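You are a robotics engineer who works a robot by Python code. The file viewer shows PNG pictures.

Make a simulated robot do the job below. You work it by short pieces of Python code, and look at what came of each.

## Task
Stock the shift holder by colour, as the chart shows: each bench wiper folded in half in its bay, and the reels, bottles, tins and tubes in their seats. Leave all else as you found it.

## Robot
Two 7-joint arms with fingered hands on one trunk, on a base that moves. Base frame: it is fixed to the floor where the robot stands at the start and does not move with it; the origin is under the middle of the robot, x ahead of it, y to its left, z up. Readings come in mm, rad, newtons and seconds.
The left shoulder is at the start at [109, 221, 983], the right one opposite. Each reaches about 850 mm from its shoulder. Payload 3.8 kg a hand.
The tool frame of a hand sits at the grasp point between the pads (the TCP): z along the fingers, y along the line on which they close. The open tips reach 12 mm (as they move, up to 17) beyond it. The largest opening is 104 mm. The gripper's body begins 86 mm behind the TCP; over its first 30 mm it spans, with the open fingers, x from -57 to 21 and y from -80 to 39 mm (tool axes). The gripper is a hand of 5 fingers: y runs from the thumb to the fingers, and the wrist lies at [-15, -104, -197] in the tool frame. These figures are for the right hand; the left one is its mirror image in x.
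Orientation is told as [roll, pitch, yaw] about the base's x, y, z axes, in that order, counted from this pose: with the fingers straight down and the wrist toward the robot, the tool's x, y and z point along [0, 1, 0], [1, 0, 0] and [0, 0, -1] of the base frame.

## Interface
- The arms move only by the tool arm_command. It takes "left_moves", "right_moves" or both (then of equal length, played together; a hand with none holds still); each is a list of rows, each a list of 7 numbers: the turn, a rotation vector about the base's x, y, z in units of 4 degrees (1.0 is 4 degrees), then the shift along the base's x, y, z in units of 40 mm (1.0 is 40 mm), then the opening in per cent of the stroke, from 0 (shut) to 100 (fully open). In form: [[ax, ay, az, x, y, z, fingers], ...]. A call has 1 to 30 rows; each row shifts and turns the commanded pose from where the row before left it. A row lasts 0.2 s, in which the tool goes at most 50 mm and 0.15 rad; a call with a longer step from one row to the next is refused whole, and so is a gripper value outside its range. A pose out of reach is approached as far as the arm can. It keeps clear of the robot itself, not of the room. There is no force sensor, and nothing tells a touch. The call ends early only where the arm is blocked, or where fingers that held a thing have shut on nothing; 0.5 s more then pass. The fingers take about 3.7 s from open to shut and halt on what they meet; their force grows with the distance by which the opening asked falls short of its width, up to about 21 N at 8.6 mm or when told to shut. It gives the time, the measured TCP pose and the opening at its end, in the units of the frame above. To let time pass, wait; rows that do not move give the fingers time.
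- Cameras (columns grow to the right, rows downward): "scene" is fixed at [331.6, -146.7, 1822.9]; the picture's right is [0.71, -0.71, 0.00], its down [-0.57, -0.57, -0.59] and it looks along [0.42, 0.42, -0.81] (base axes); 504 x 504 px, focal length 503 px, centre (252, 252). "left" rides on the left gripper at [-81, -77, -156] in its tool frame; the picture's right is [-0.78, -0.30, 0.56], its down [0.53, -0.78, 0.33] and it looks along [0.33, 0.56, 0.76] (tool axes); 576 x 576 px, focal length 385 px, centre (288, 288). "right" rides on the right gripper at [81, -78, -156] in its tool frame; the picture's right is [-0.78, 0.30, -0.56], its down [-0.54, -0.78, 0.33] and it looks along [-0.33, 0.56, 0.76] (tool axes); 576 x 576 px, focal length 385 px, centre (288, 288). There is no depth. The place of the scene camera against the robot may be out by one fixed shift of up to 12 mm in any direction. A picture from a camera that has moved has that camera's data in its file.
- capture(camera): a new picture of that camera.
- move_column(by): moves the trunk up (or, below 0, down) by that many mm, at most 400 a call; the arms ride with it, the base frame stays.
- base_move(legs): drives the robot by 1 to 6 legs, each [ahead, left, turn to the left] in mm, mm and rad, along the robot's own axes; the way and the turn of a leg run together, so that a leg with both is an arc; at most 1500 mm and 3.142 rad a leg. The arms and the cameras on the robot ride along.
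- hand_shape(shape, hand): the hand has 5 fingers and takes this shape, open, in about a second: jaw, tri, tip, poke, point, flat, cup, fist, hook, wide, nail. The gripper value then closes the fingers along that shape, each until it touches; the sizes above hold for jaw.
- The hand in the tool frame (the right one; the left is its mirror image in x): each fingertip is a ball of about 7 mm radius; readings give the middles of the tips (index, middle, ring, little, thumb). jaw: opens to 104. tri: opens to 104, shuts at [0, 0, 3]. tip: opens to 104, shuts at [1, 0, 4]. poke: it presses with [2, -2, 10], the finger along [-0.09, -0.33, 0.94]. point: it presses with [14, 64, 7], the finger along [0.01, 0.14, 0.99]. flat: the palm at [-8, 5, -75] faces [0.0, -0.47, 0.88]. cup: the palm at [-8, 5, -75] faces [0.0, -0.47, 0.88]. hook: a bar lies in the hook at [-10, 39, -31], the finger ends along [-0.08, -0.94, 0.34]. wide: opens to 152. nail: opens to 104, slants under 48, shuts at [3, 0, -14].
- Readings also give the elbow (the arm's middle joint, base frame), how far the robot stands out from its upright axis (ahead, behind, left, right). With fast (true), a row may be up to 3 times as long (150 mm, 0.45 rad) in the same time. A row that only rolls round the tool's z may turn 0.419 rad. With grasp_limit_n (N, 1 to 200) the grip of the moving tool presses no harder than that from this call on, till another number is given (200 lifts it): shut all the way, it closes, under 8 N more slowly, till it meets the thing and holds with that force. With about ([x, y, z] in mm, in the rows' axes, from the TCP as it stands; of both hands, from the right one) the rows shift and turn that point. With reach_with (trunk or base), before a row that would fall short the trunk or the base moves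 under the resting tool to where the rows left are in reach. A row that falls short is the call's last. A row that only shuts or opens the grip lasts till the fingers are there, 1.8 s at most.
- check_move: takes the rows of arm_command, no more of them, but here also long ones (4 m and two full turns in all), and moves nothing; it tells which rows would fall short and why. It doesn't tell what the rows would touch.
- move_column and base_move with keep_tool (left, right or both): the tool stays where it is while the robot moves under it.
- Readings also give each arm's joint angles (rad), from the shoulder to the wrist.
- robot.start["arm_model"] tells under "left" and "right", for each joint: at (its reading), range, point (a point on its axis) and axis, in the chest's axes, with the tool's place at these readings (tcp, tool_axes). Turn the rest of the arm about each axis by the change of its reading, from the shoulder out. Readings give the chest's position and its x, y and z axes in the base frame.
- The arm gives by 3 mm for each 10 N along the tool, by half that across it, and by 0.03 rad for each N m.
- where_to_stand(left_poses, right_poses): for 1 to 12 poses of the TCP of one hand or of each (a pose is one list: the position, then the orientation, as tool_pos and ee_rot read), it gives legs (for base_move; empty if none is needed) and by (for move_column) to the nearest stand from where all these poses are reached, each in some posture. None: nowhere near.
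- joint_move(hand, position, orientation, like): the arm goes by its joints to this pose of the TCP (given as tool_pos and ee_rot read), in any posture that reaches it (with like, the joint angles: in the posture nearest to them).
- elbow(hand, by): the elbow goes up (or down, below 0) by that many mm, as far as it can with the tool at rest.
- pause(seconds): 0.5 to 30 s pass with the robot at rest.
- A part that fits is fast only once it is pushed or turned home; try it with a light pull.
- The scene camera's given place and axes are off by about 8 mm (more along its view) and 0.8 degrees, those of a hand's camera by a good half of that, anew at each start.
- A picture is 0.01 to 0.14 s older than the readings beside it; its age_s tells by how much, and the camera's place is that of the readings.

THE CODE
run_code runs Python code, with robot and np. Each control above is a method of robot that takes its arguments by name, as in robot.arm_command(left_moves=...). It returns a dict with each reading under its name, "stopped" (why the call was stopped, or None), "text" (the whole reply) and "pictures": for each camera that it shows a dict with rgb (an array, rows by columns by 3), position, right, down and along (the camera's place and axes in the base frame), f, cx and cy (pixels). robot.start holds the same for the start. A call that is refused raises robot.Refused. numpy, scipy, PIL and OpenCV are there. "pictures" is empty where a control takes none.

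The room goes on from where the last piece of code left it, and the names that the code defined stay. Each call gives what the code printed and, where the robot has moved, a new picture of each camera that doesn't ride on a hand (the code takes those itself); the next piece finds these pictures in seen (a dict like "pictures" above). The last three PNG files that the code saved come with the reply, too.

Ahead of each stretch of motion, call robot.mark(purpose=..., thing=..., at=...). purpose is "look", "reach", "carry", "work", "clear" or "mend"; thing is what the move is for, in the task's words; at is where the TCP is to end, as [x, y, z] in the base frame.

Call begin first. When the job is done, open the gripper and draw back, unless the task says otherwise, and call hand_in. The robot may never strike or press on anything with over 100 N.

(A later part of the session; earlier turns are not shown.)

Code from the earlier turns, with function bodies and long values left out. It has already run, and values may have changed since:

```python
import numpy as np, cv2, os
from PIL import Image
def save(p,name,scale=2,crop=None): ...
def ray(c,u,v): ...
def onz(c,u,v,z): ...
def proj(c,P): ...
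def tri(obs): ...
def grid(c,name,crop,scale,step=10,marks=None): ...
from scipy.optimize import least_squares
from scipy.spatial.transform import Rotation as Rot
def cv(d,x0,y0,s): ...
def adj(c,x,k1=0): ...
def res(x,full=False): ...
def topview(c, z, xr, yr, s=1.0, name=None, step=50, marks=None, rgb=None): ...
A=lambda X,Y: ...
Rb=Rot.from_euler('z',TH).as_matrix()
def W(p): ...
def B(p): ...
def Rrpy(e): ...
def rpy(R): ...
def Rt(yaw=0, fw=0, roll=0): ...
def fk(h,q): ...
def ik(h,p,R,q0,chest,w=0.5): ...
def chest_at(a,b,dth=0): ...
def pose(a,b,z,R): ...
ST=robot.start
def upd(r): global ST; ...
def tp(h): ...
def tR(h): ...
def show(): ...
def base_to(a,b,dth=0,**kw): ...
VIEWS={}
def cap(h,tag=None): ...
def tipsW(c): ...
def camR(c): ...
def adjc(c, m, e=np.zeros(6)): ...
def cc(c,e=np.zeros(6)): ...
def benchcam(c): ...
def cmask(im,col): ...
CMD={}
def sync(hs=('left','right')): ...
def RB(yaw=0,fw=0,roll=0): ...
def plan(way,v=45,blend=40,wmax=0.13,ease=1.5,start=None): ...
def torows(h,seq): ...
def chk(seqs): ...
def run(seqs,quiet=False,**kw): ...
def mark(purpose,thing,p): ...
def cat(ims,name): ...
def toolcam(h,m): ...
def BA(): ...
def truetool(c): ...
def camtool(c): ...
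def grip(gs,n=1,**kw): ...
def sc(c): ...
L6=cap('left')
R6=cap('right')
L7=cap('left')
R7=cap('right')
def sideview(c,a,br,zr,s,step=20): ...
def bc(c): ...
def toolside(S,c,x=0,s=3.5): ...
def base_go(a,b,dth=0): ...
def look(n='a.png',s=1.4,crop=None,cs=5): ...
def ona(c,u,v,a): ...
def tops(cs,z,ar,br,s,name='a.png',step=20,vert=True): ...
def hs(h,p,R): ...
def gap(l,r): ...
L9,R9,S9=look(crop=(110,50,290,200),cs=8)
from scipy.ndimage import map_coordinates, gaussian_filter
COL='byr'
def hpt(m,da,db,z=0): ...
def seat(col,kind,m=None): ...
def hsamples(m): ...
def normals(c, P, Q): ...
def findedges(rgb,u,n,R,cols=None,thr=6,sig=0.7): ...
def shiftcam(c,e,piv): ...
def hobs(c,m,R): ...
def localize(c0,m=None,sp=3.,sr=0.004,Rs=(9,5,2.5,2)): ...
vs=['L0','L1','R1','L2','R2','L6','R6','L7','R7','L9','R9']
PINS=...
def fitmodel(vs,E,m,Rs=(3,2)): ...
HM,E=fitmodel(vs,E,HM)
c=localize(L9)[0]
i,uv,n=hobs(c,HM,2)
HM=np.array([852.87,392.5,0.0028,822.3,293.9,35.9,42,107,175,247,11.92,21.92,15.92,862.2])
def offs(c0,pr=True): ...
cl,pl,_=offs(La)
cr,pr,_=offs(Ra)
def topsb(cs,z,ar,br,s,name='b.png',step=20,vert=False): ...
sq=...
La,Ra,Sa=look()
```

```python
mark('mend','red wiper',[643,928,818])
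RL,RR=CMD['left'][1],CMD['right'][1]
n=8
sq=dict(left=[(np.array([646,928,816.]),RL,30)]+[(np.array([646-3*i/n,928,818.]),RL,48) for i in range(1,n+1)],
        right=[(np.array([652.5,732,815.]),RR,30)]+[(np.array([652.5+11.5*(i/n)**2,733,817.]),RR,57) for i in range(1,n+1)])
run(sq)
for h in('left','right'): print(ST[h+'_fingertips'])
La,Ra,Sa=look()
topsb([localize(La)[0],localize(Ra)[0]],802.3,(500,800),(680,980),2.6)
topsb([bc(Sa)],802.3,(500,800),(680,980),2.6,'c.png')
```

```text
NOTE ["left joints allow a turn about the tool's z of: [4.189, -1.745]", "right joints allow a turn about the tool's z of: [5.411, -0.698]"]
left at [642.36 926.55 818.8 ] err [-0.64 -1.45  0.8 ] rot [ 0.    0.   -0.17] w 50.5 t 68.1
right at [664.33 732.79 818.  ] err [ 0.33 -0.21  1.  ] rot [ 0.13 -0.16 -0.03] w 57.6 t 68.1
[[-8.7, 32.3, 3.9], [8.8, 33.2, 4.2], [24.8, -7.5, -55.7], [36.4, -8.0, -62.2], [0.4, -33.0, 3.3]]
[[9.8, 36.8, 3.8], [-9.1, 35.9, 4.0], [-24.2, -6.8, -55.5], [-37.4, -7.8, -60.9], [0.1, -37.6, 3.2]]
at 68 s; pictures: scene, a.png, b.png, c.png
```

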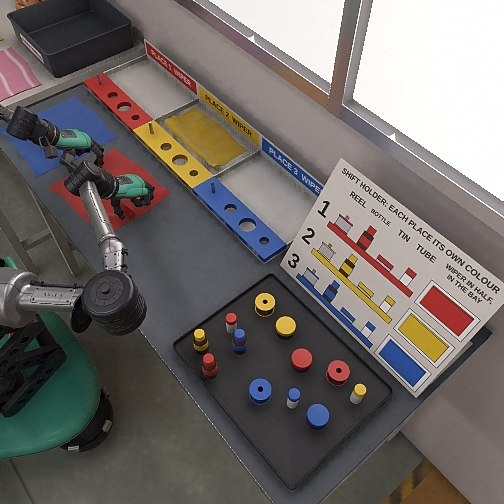

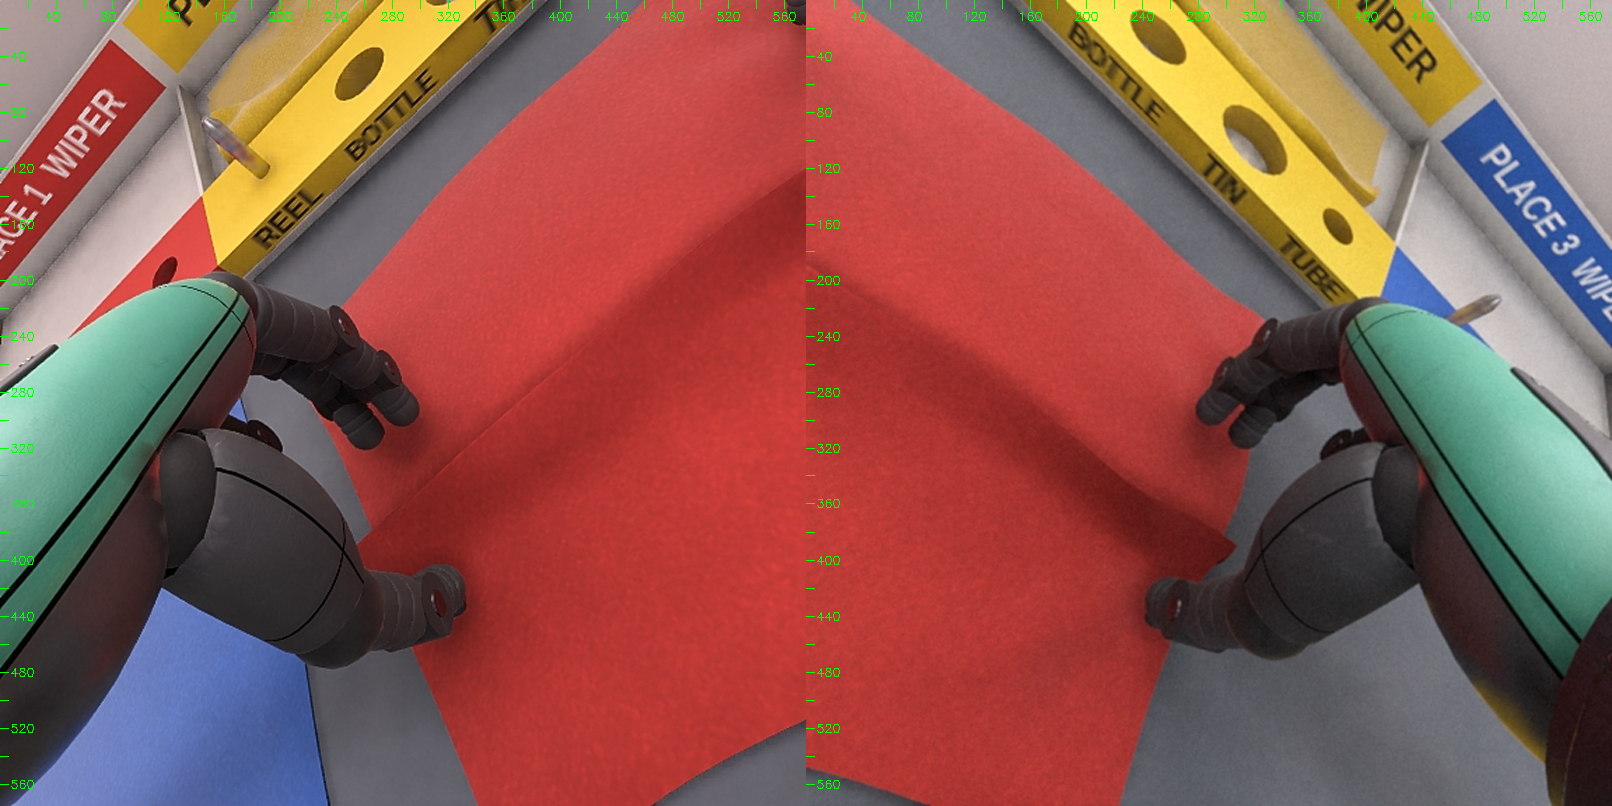

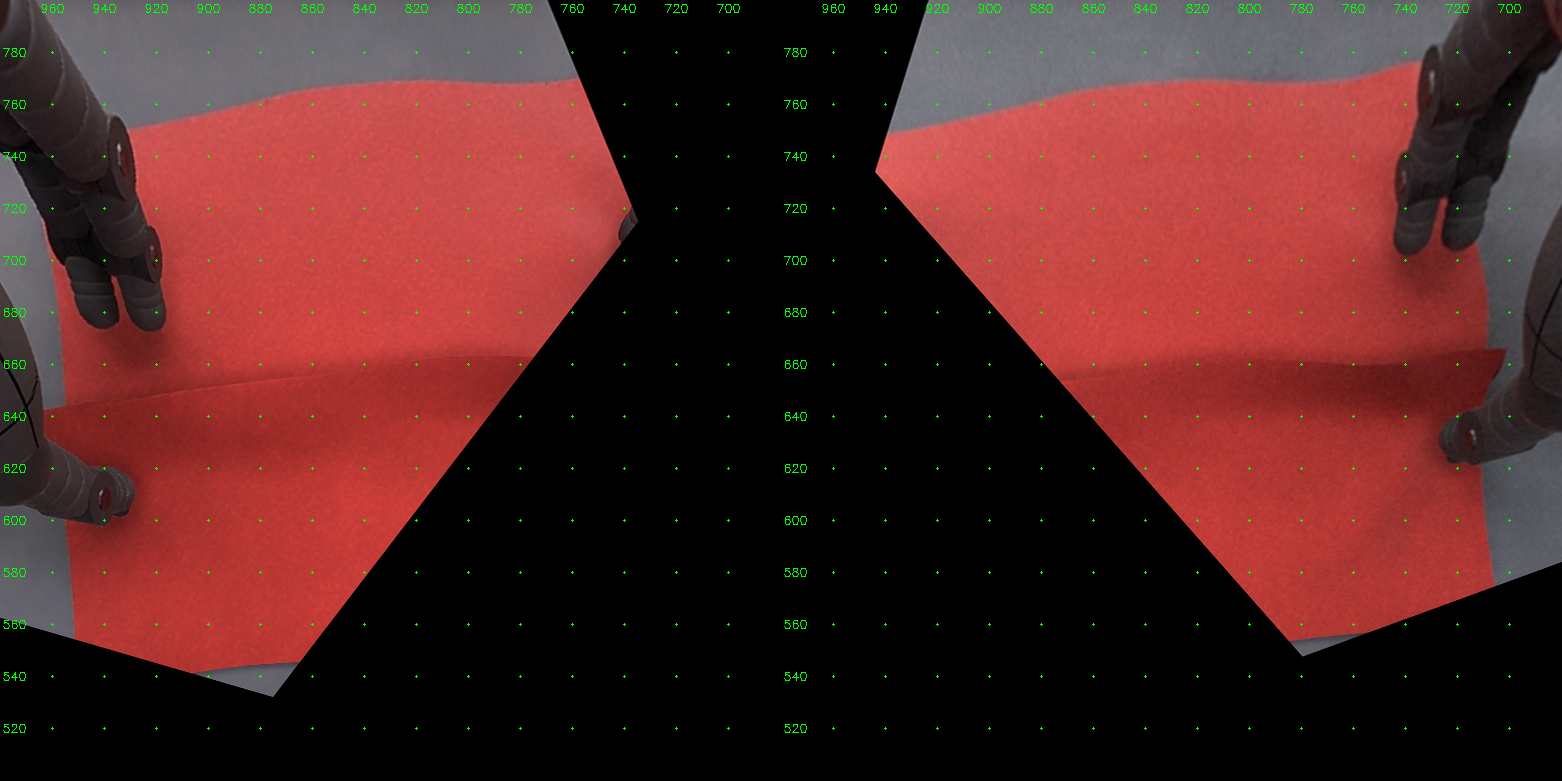

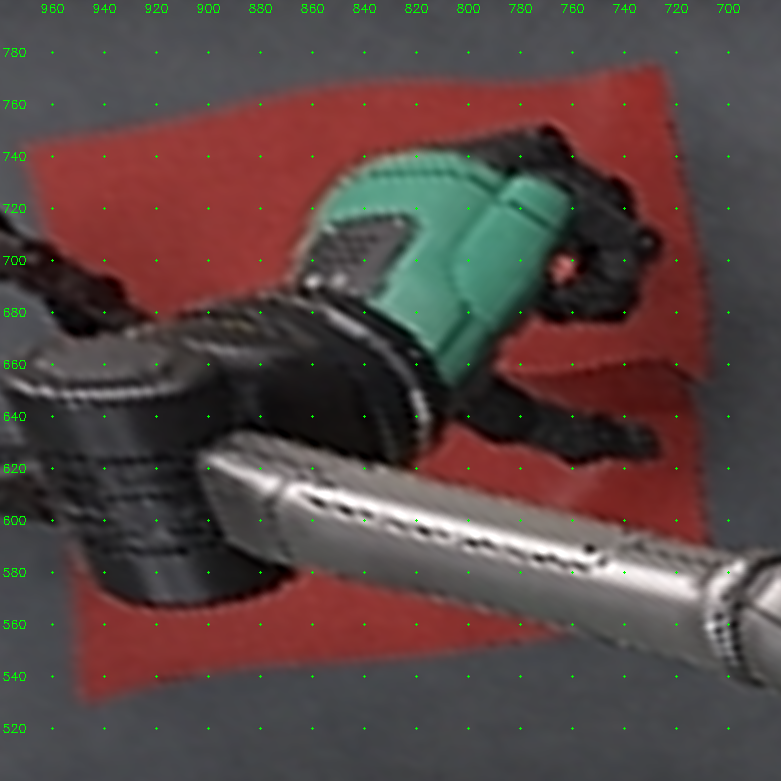

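```python
mark('work','red wiper',[664,928,811])
def P3(*a): return np.array(a,float)
sq=dict(left=[(P3(643,928,814),RL,48),(P3(643,928,811.2),RL,48)]+[(P3(643+2.3*i,928+.1*i,811.2),RL,48-4.2*i) for i in range(1,6)],
        right=[(P3(664,733,813),RR,57),(P3(664,733,810.2),RR,57)]+[(P3(664+2.6*i,733+.4*i,810.2),RR,57-4.8*i) for i in range(1,6)])
run(sq)
for h in('left','right'): print(ST[h+'_fingertips'])
La,Ra,Sa=look()
topsb([localize(La)[0],localize(Ra)[0]],802.3,(500,800),(680,980),2.6)
topsb([bc(Sa)],802.3,(500,800),(680,980),2.6,'c.png')
```

```text
NOTE ["left joints allow a turn about the tool's z of: [4.014, -1.745]", "right joints allow a turn about the tool's z of: [5.411, -0.698]"]
left at [654.04 927.37 812.9 ] err [-0.46 -1.13  1.7 ] rot [ 0.    0.   -0.17] w 28.1 t 70.1
right at [677.25 734.23 812.6 ] err [ 0.25 -0.77  2.4 ] rot [ 0.15 -0.27 -0.03] w 29.3 t 70.1
[[-7.8, 20.0, 4.1], [7.5, 20.9, 3.4], [24.6, -7.8, -55.9], [36.4, -8.0, -62.2], [-0.1, -21.8, 3.3]]
[[9.2, 23.1, 3.7], [-9.4, 24.1, 4.2], [-24.4, -6.9, -58.1], [-36.0, -8.6, -64.5], [-0.9, -22.7, 3.4]]
at 70 s; pictures: scene, a.png, b.png, c.png
```

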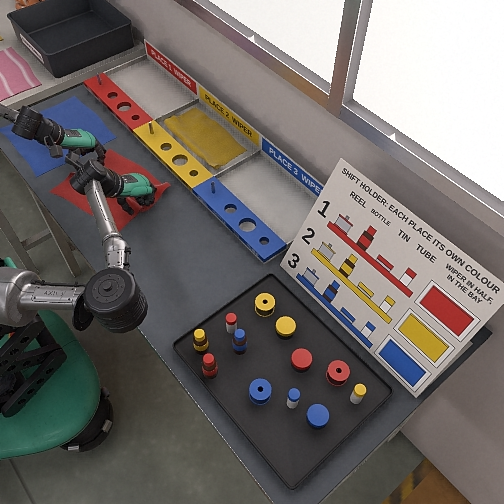

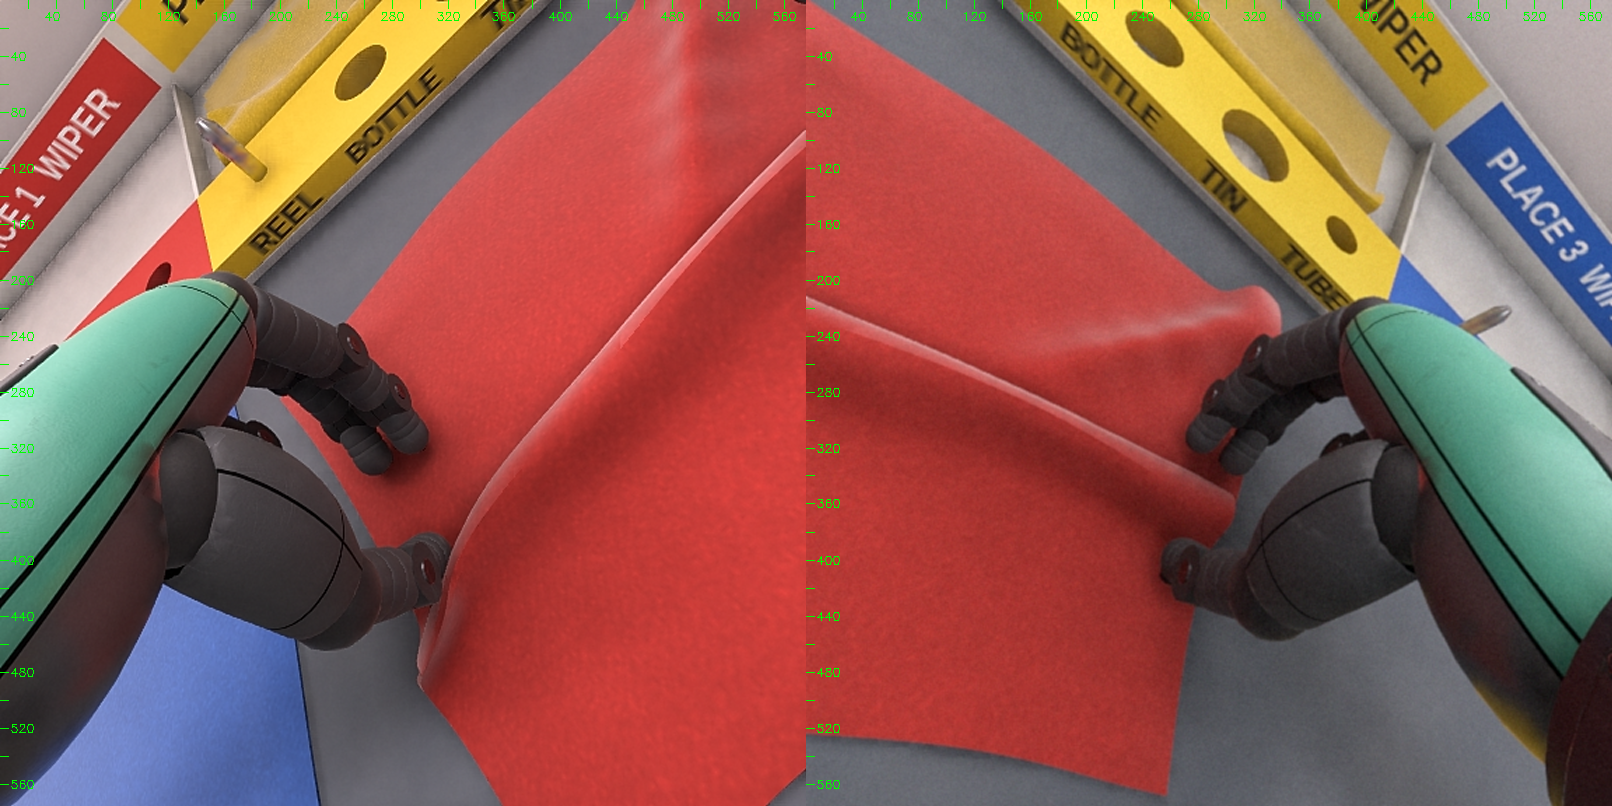

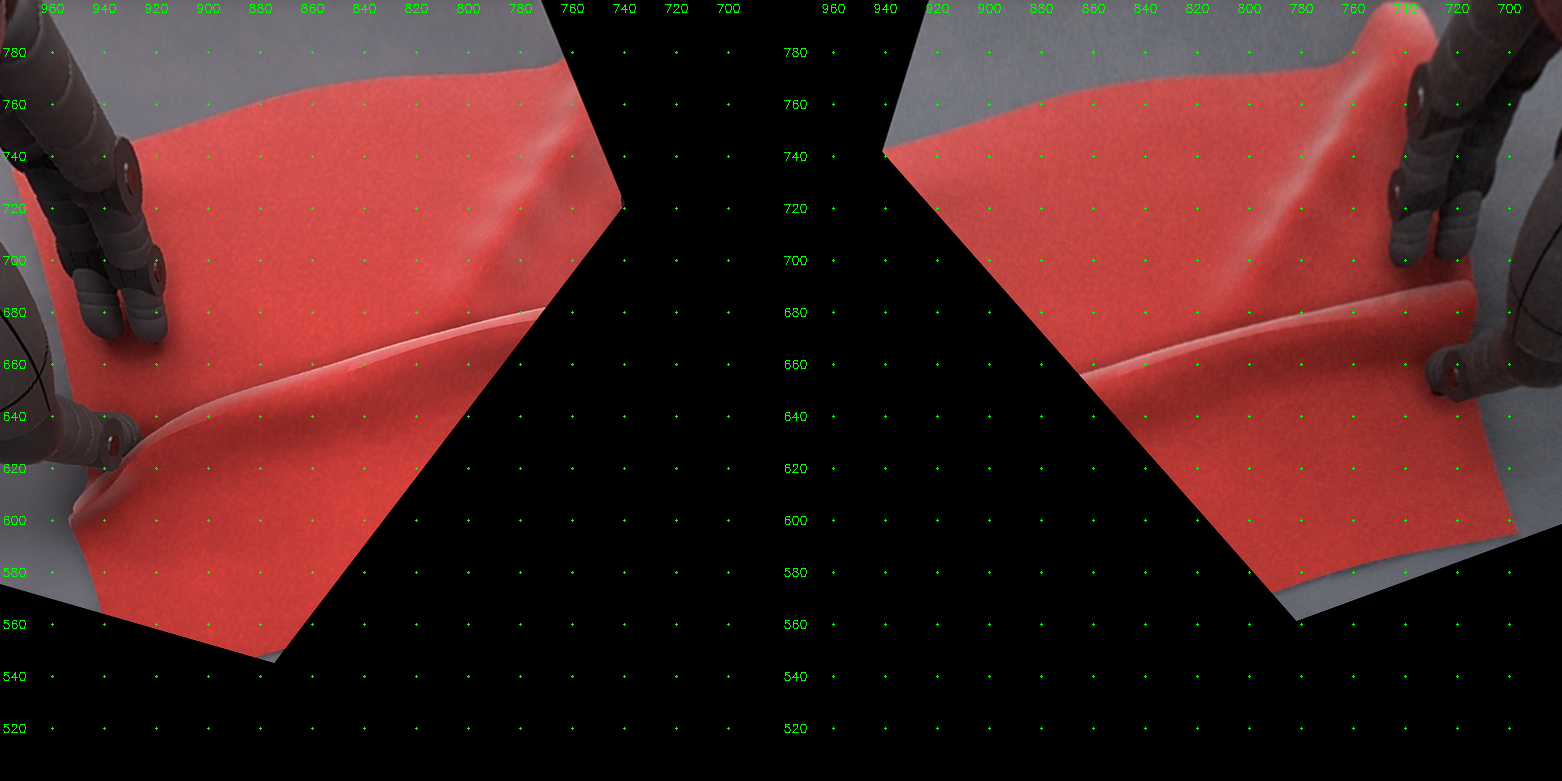

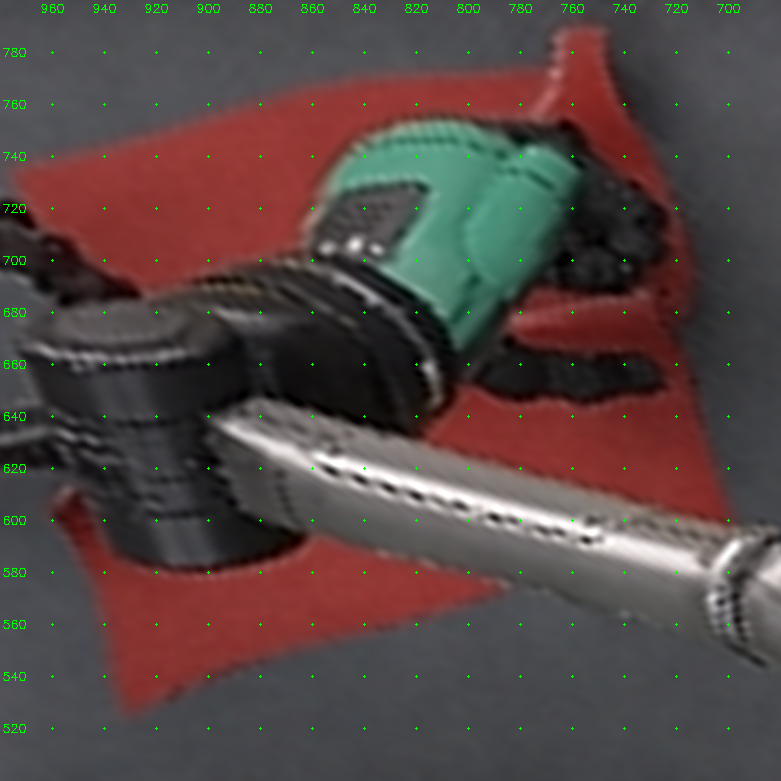

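```python
mark('mend','red wiper',[650,928,850])
n=7
sq=dict(left=[(P3(654.5-8*i/n,928.5,811.2+min(38,9*i)),RL,27+0*i) for i in range(1,n+1)],
        right=[(P3(677+4*i/n,735,810.2+1.3*i/n),RR,max(0,33-5.5*i)) for i in range(1,n+1)])
run(sq,quiet=True)
run(dict(right=[(CMD['right'][0],RR,0)]))
for h in('left','right'): print(ST[h+'_fingertips'])
La,Ra,Sa=look()
topsb([localize(La)[0],localize(Ra)[0]],802.3,(500,800),(680,980),2.6)
topsb([bc(Sa)],802.3,(500,800),(680,980),2.6,'c.png')
```

```text
NOTE ["left joints allow a turn about the tool's z of: [4.014, -2.269]", "right joints allow a turn about the tool's z of: [5.411, -0.698]"]
NOTE ["right joints allow a turn about the tool's z of: [5.411, -0.698]"]
right at [680.78 734.1  812.9 ] err [-0.22 -0.9   1.4 ] rot [ 0.13 -0.16 -0.03] w 6.5 t 73.0
[[-9.1, 20.4, 3.7], [7.5, 20.9, 3.4], [25.0, -6.6, -54.3], [36.7, -8.1, -60.8], [-0.1, -21.8, 3.3]]
[[9.1, 10.6, 2.9], [-8.9, 7.3, 3.4], [-24.4, -4.9, -64.7], [-37.4, -5.5, -71.1], [2.0, -1.2, 0.0]]
at 73 s; pictures: scene, a.png, b.png, c.png
```

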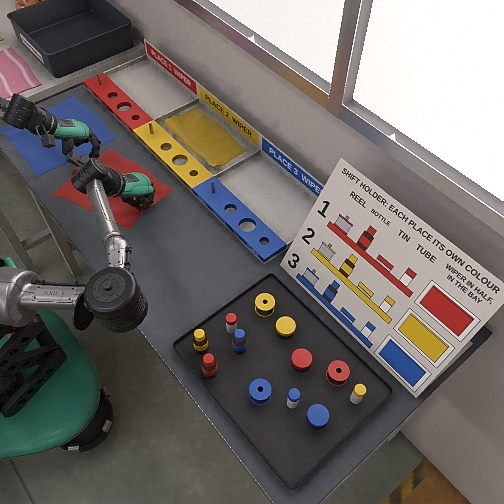

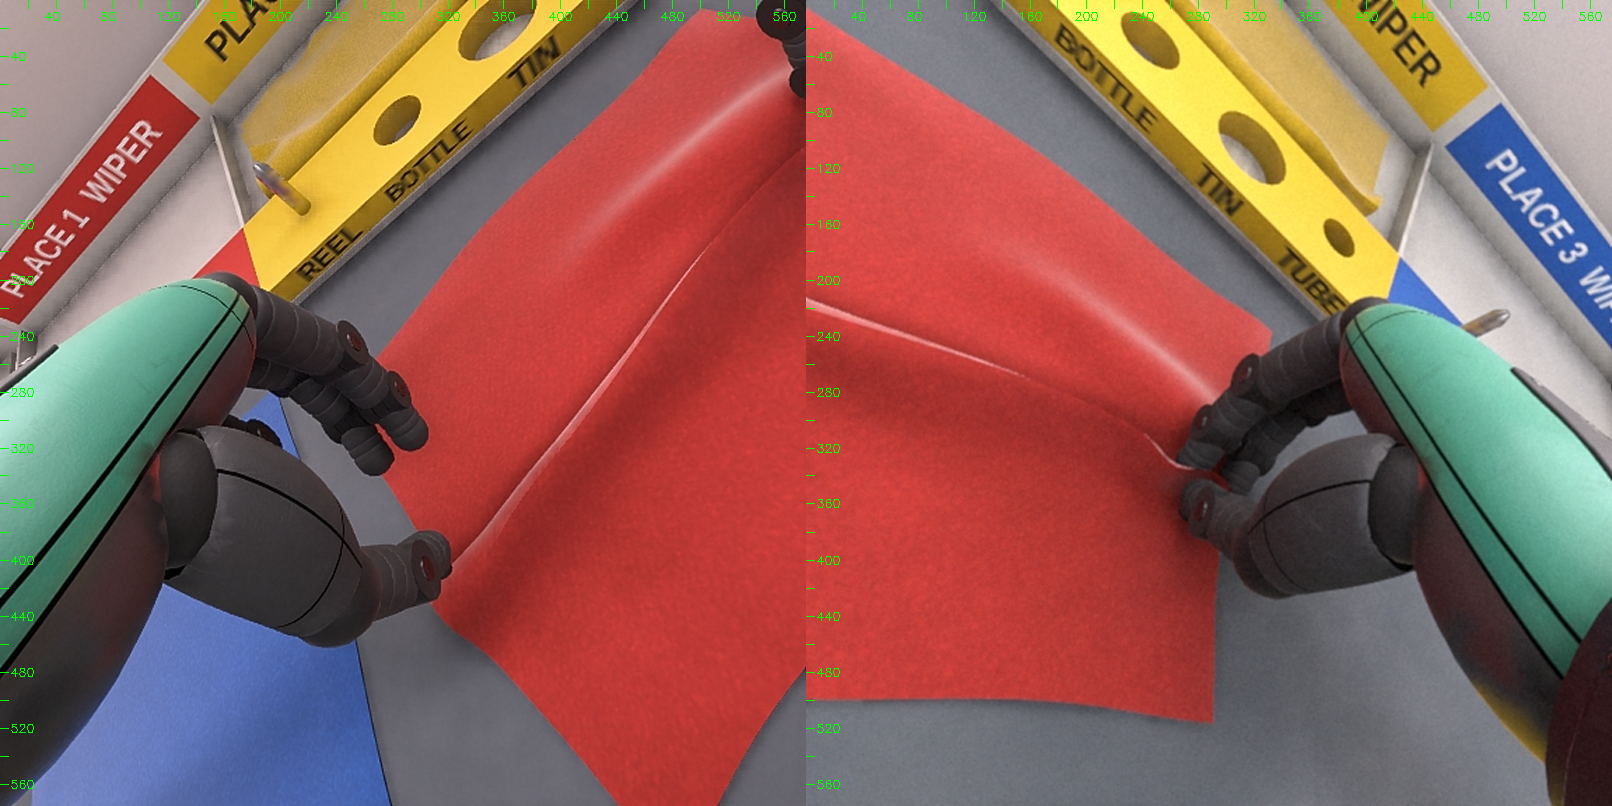

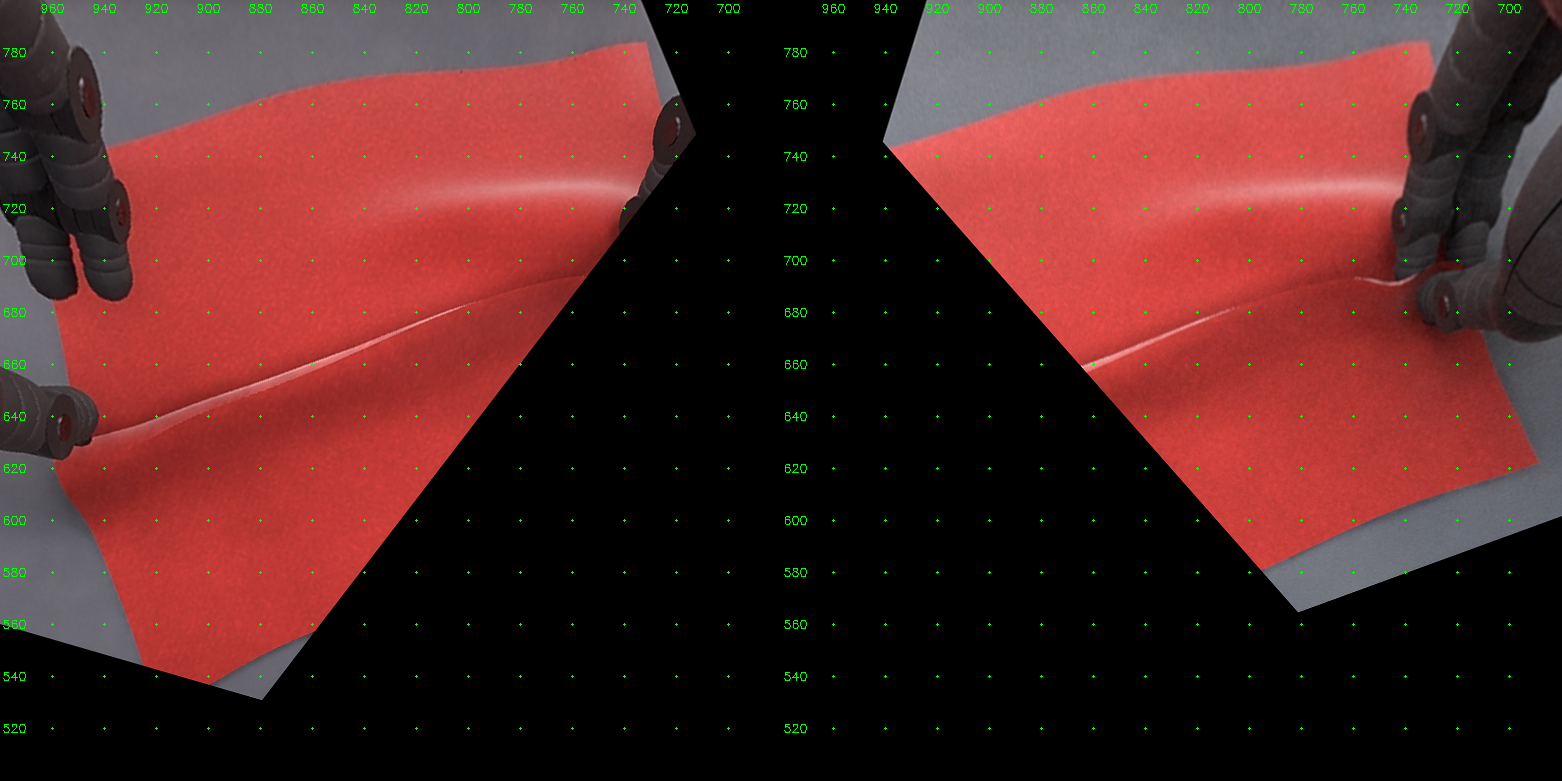

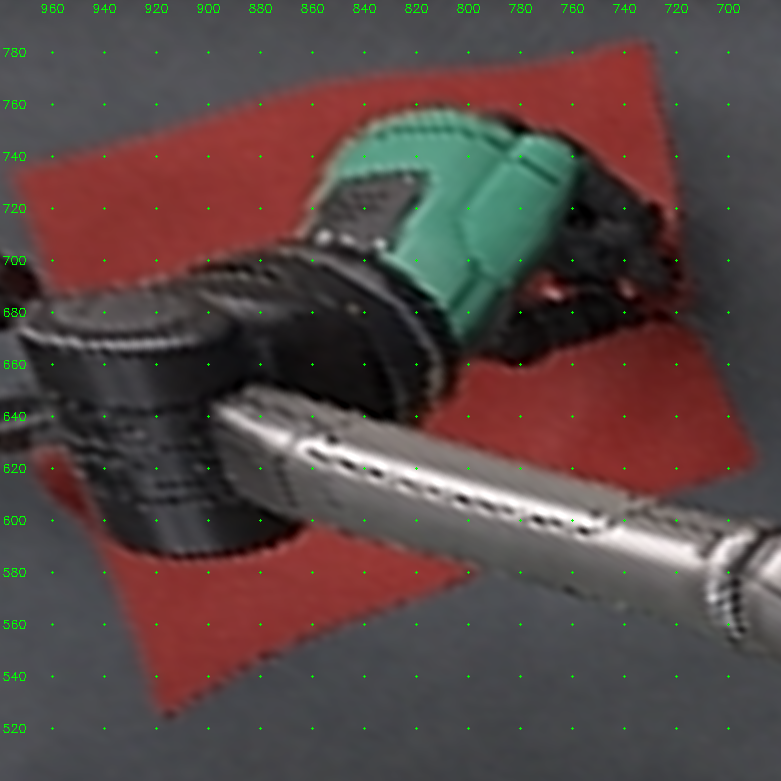

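```python
mark('mend','red wiper',[652,730,910])
sq=plan(dict(left=[([635,924,862],RB(2,0,-7),45),([625,918,868],RB(5,0,-14),54)],right=[([668,734,850],None,0),([652,730,910],None,0)]),v=[10,13],blend=20)
print(min(gap(a,b)[0] for a,b in zip(sq['left'],sq['right'])))
run(sq)
for h in('left','right'): print(ST[h+'_fingertips'])
La,Ra,Sa=look()
topsb([localize(La)[0],localize(Ra)[0]],802.3,(500,800),(680,980),2.6)
topsb([bc(Sa)],802.3,(500,800),(680,980),2.6,'c.png')
```

```text
26.8
NOTE ["left joints allow a turn about the tool's z of: [4.363, -1.571]", "right joints allow a turn about the tool's z of: [4.538, -0.698]"]
left at [624.91 916.49 869.3 ] err [-0.09 -1.51  1.3 ] rot [0.02 0.   0.02] w 54.9 t 76.3
right at [651.9  729.58 910.5 ] err [-0.1  -0.42  0.5 ] rot [ 0.03 -0.23  0.03] w 5.9 t 76.3
[[-8.6, 34.4, 4.9], [7.4, 34.7, 3.7], [25.0, -6.6, -54.3], [36.7, -8.1, -60.8], [-0.1, -36.0, 3.1]]
[[8.0, 10.6, 3.1], [-10.8, 7.0, 2.8], [-24.4, -4.6, -66.4], [-37.4, -5.2, -71.2], [2.0, -1.2, 0.0]]
at 76 s; pictures: scene, a.png, b.png, c.png
```

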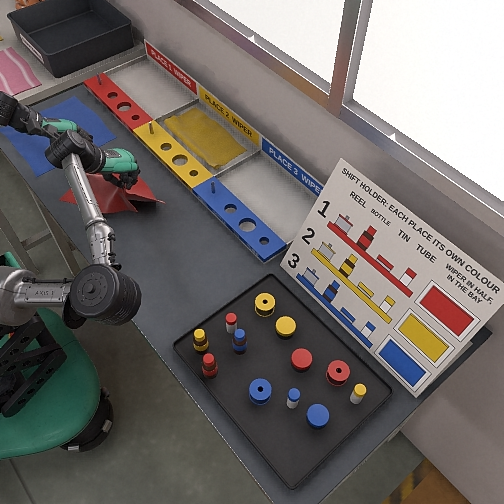

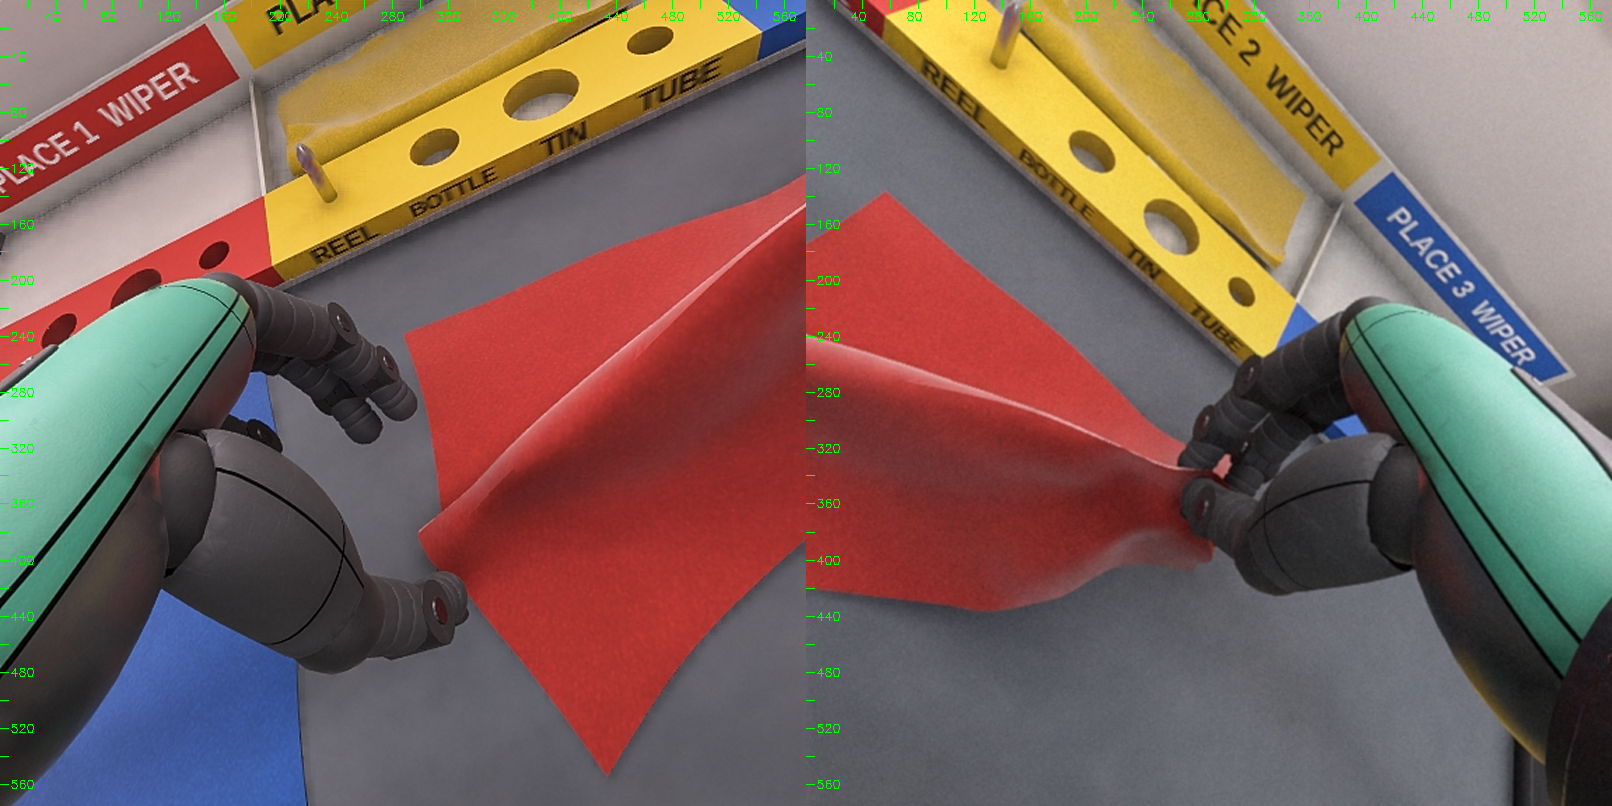

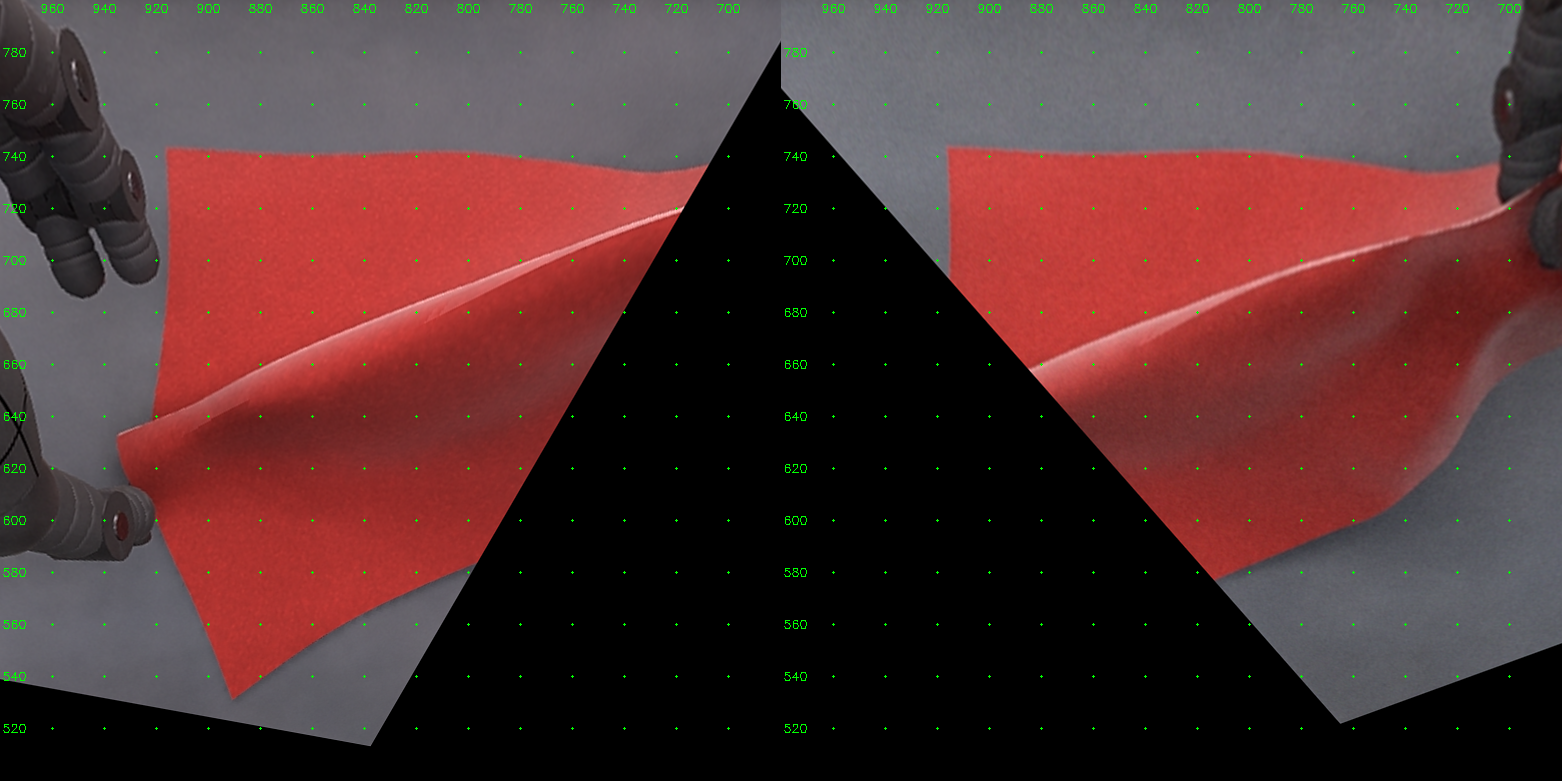

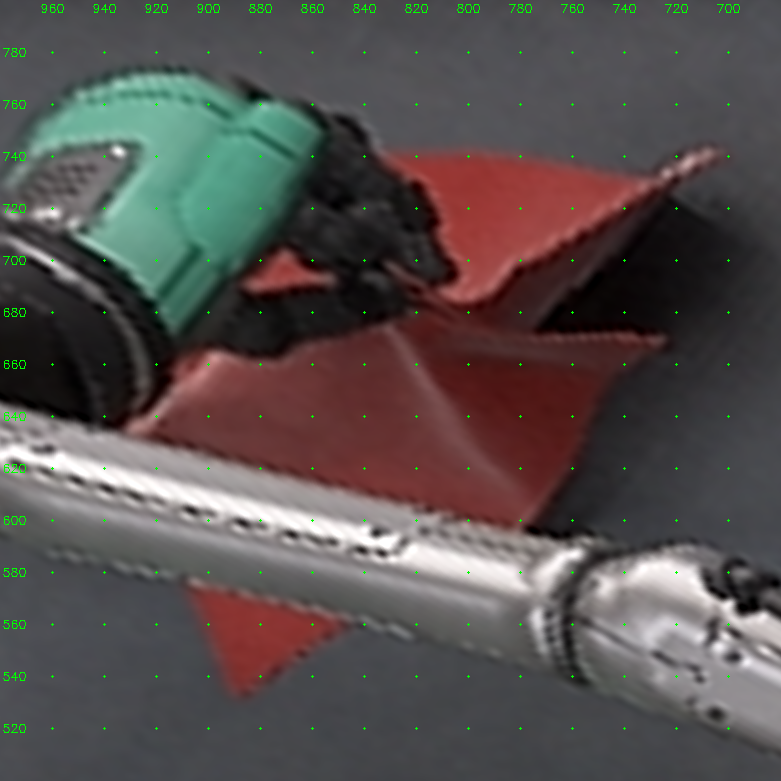

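```python
mark('mend','red wiper',[638.5,895,811])
RL=RB(-3,-0.7,-12)
sq=plan(dict(left=[([637,897,845],RL,54),([638.5,895,817],None,54),([638.5,895,810.8],None,54)]),v=[14,11,4],blend=[12,3,1])
print(min(gap(a,CMD['right'])[0] for a in sq['left']))
run(sq)
print(ST['left_fingertips'])
La,Ra,Sa=look()
cl,pl,Rl=offs(La); print(pl+La['tips'][[0,1,4]]@Rl.T)
topsb([cl,localize(Ra)[0]],802.3,(500,800),(680,980),2.6)
```

```text
38.0
NOTE ["left joints allow a turn about the tool's z of: [4.189, -2.443]"]
left at [638.76 893.5  814.9 ] err [ 0.26 -1.5   4.1 ] rot [-0.11 -0.29 -0.05] w 55.1 t 78.1
[[-8.6, 34.4, 4.9], [8.7, 35.1, 3.8], [25.0, -6.6, -54.3], [36.7, -8.1, -60.8], [-0.1, -36.0, 3.1]]
left true [638.59 896.35 812.93] true-told [-0.17  2.85 -1.97] rot [0.04 0.08 0.41] (273, 0.06)
[[672.49 885.34 809.64]
 [673.96 902.44 807.1 ]
 [602.57 897.27 810.23]]
at 78 s; pictures: scene, a.png, b.png
```

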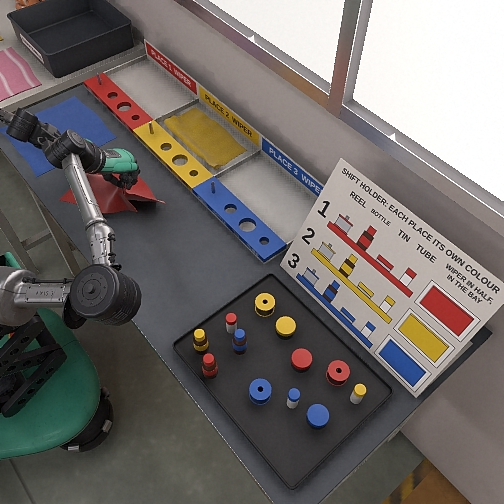

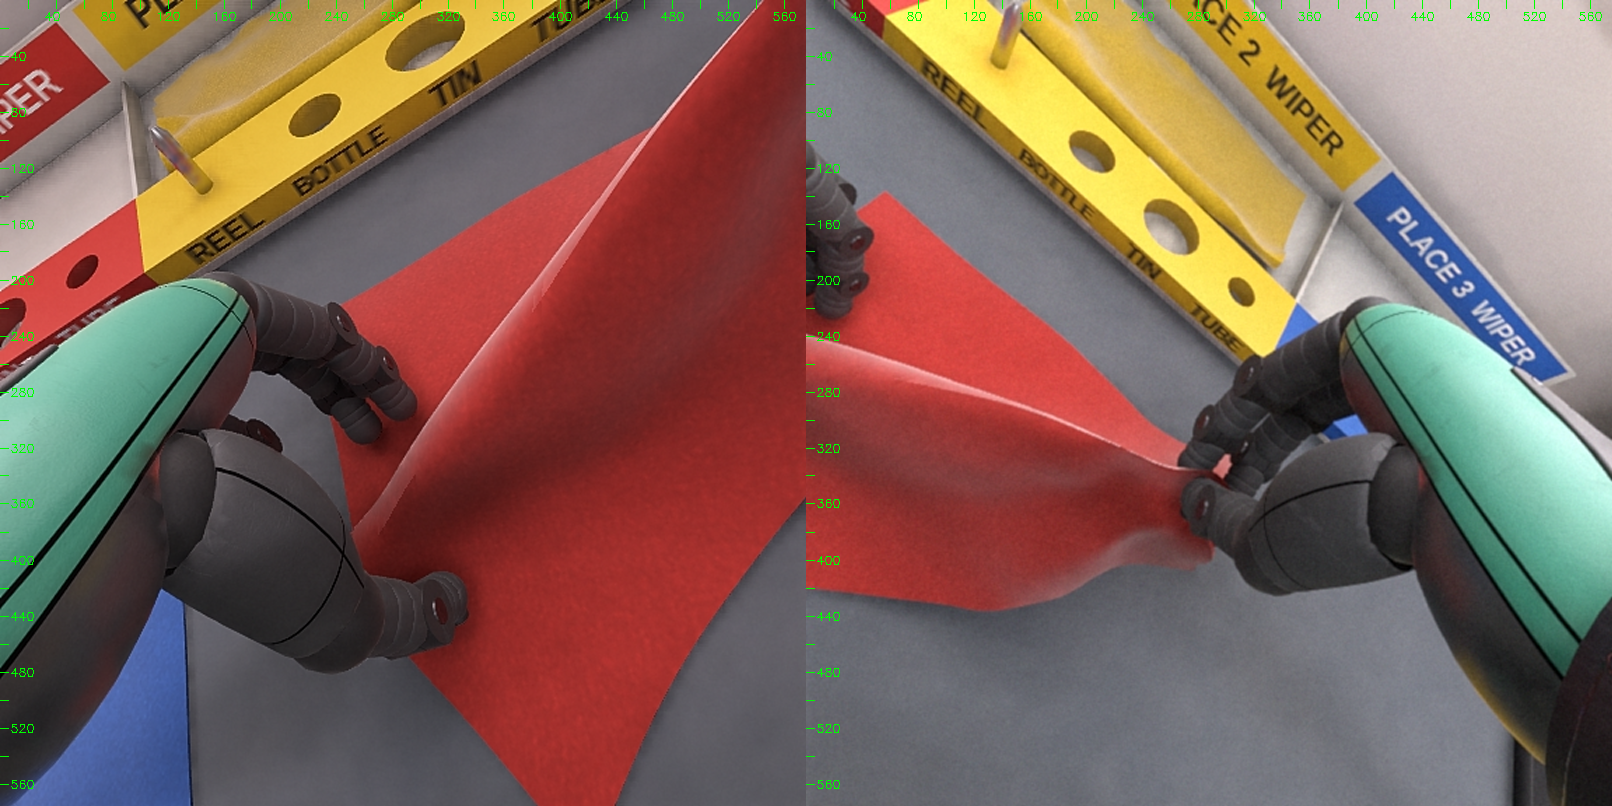

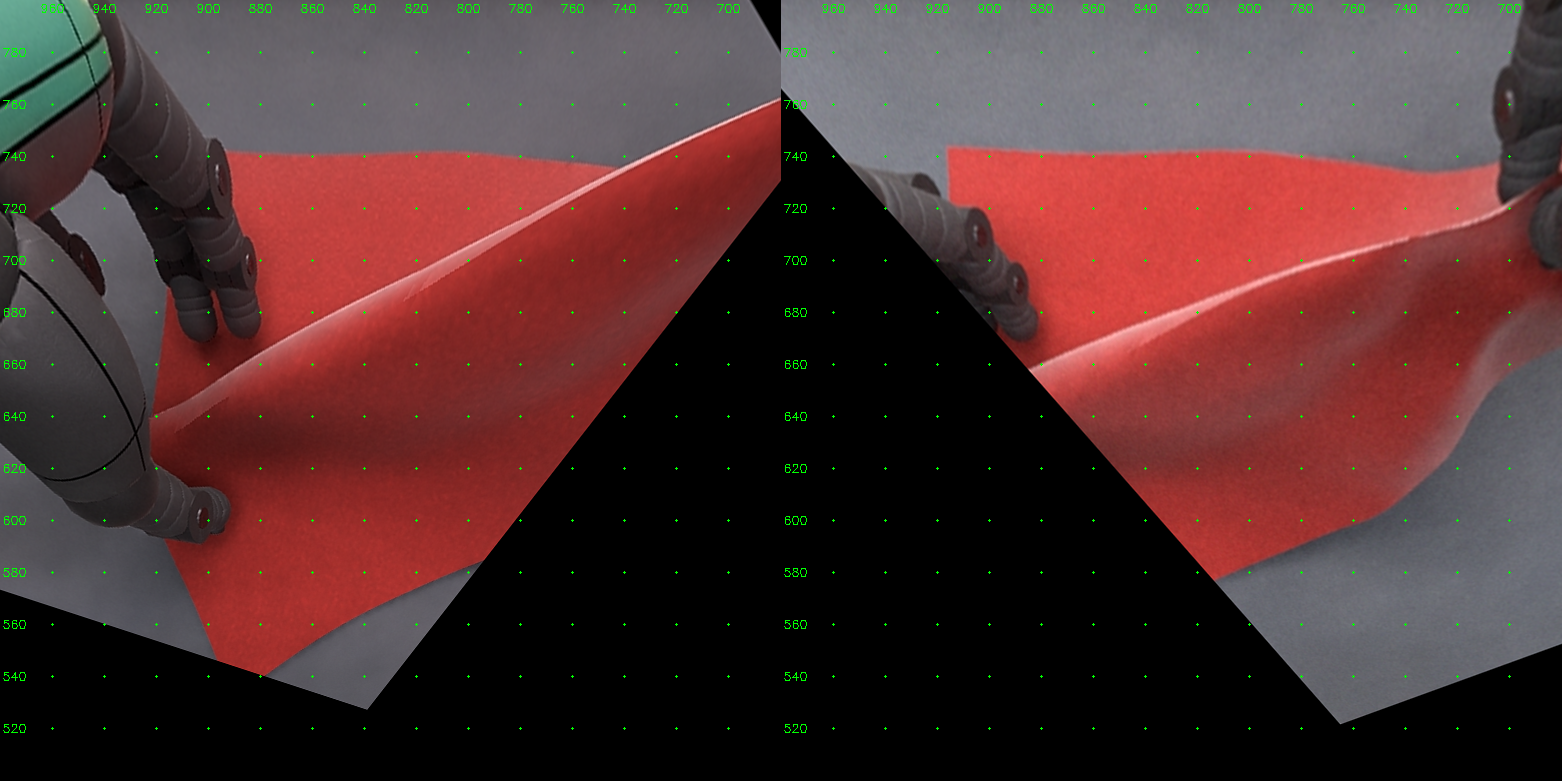

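```python
RL=RB(-3,1.3,-12); p=P3(638.5,895,811.6)
run(dict(left=[(p,RL,54),(p,RL,54),(p,RL,26)]))
print(ST['left_fingertips'])
La,Ra,Sa=look()
cl,pl,Rl=offs(La); print(pl+La['tips'][[0,1,4]]@Rl.T)
topsb([cl,localize(Ra)[0]],802.3,(500,800),(680,980),2.6)
```

```text
NOTE ["left joints allow a turn about the tool's z of: [4.189, -1.571]"]
left at [638.15 893.54 813.  ] err [-0.35 -1.46  1.4 ] rot [ 0.15  0.2  -0.11] w 18.8 t 79.9
[[-8.3, 11.9, 1.8], [9.1, 13.1, 1.3], [24.5, -7.1, -61.2], [35.6, -7.9, -66.6], [-1.9, -3.5, -2.2]]
left true [638.13 896.4  811.15] true-told [-0.03  2.86 -1.85] rot [0.02 0.08 0.42] (280, 0.07)
[[649.61 887.36 811.3 ]
 [651.67 904.41 808.24]
 [634.52 895.16 813.63]]
at 81 s; pictures: scene, a.png, b.png
```

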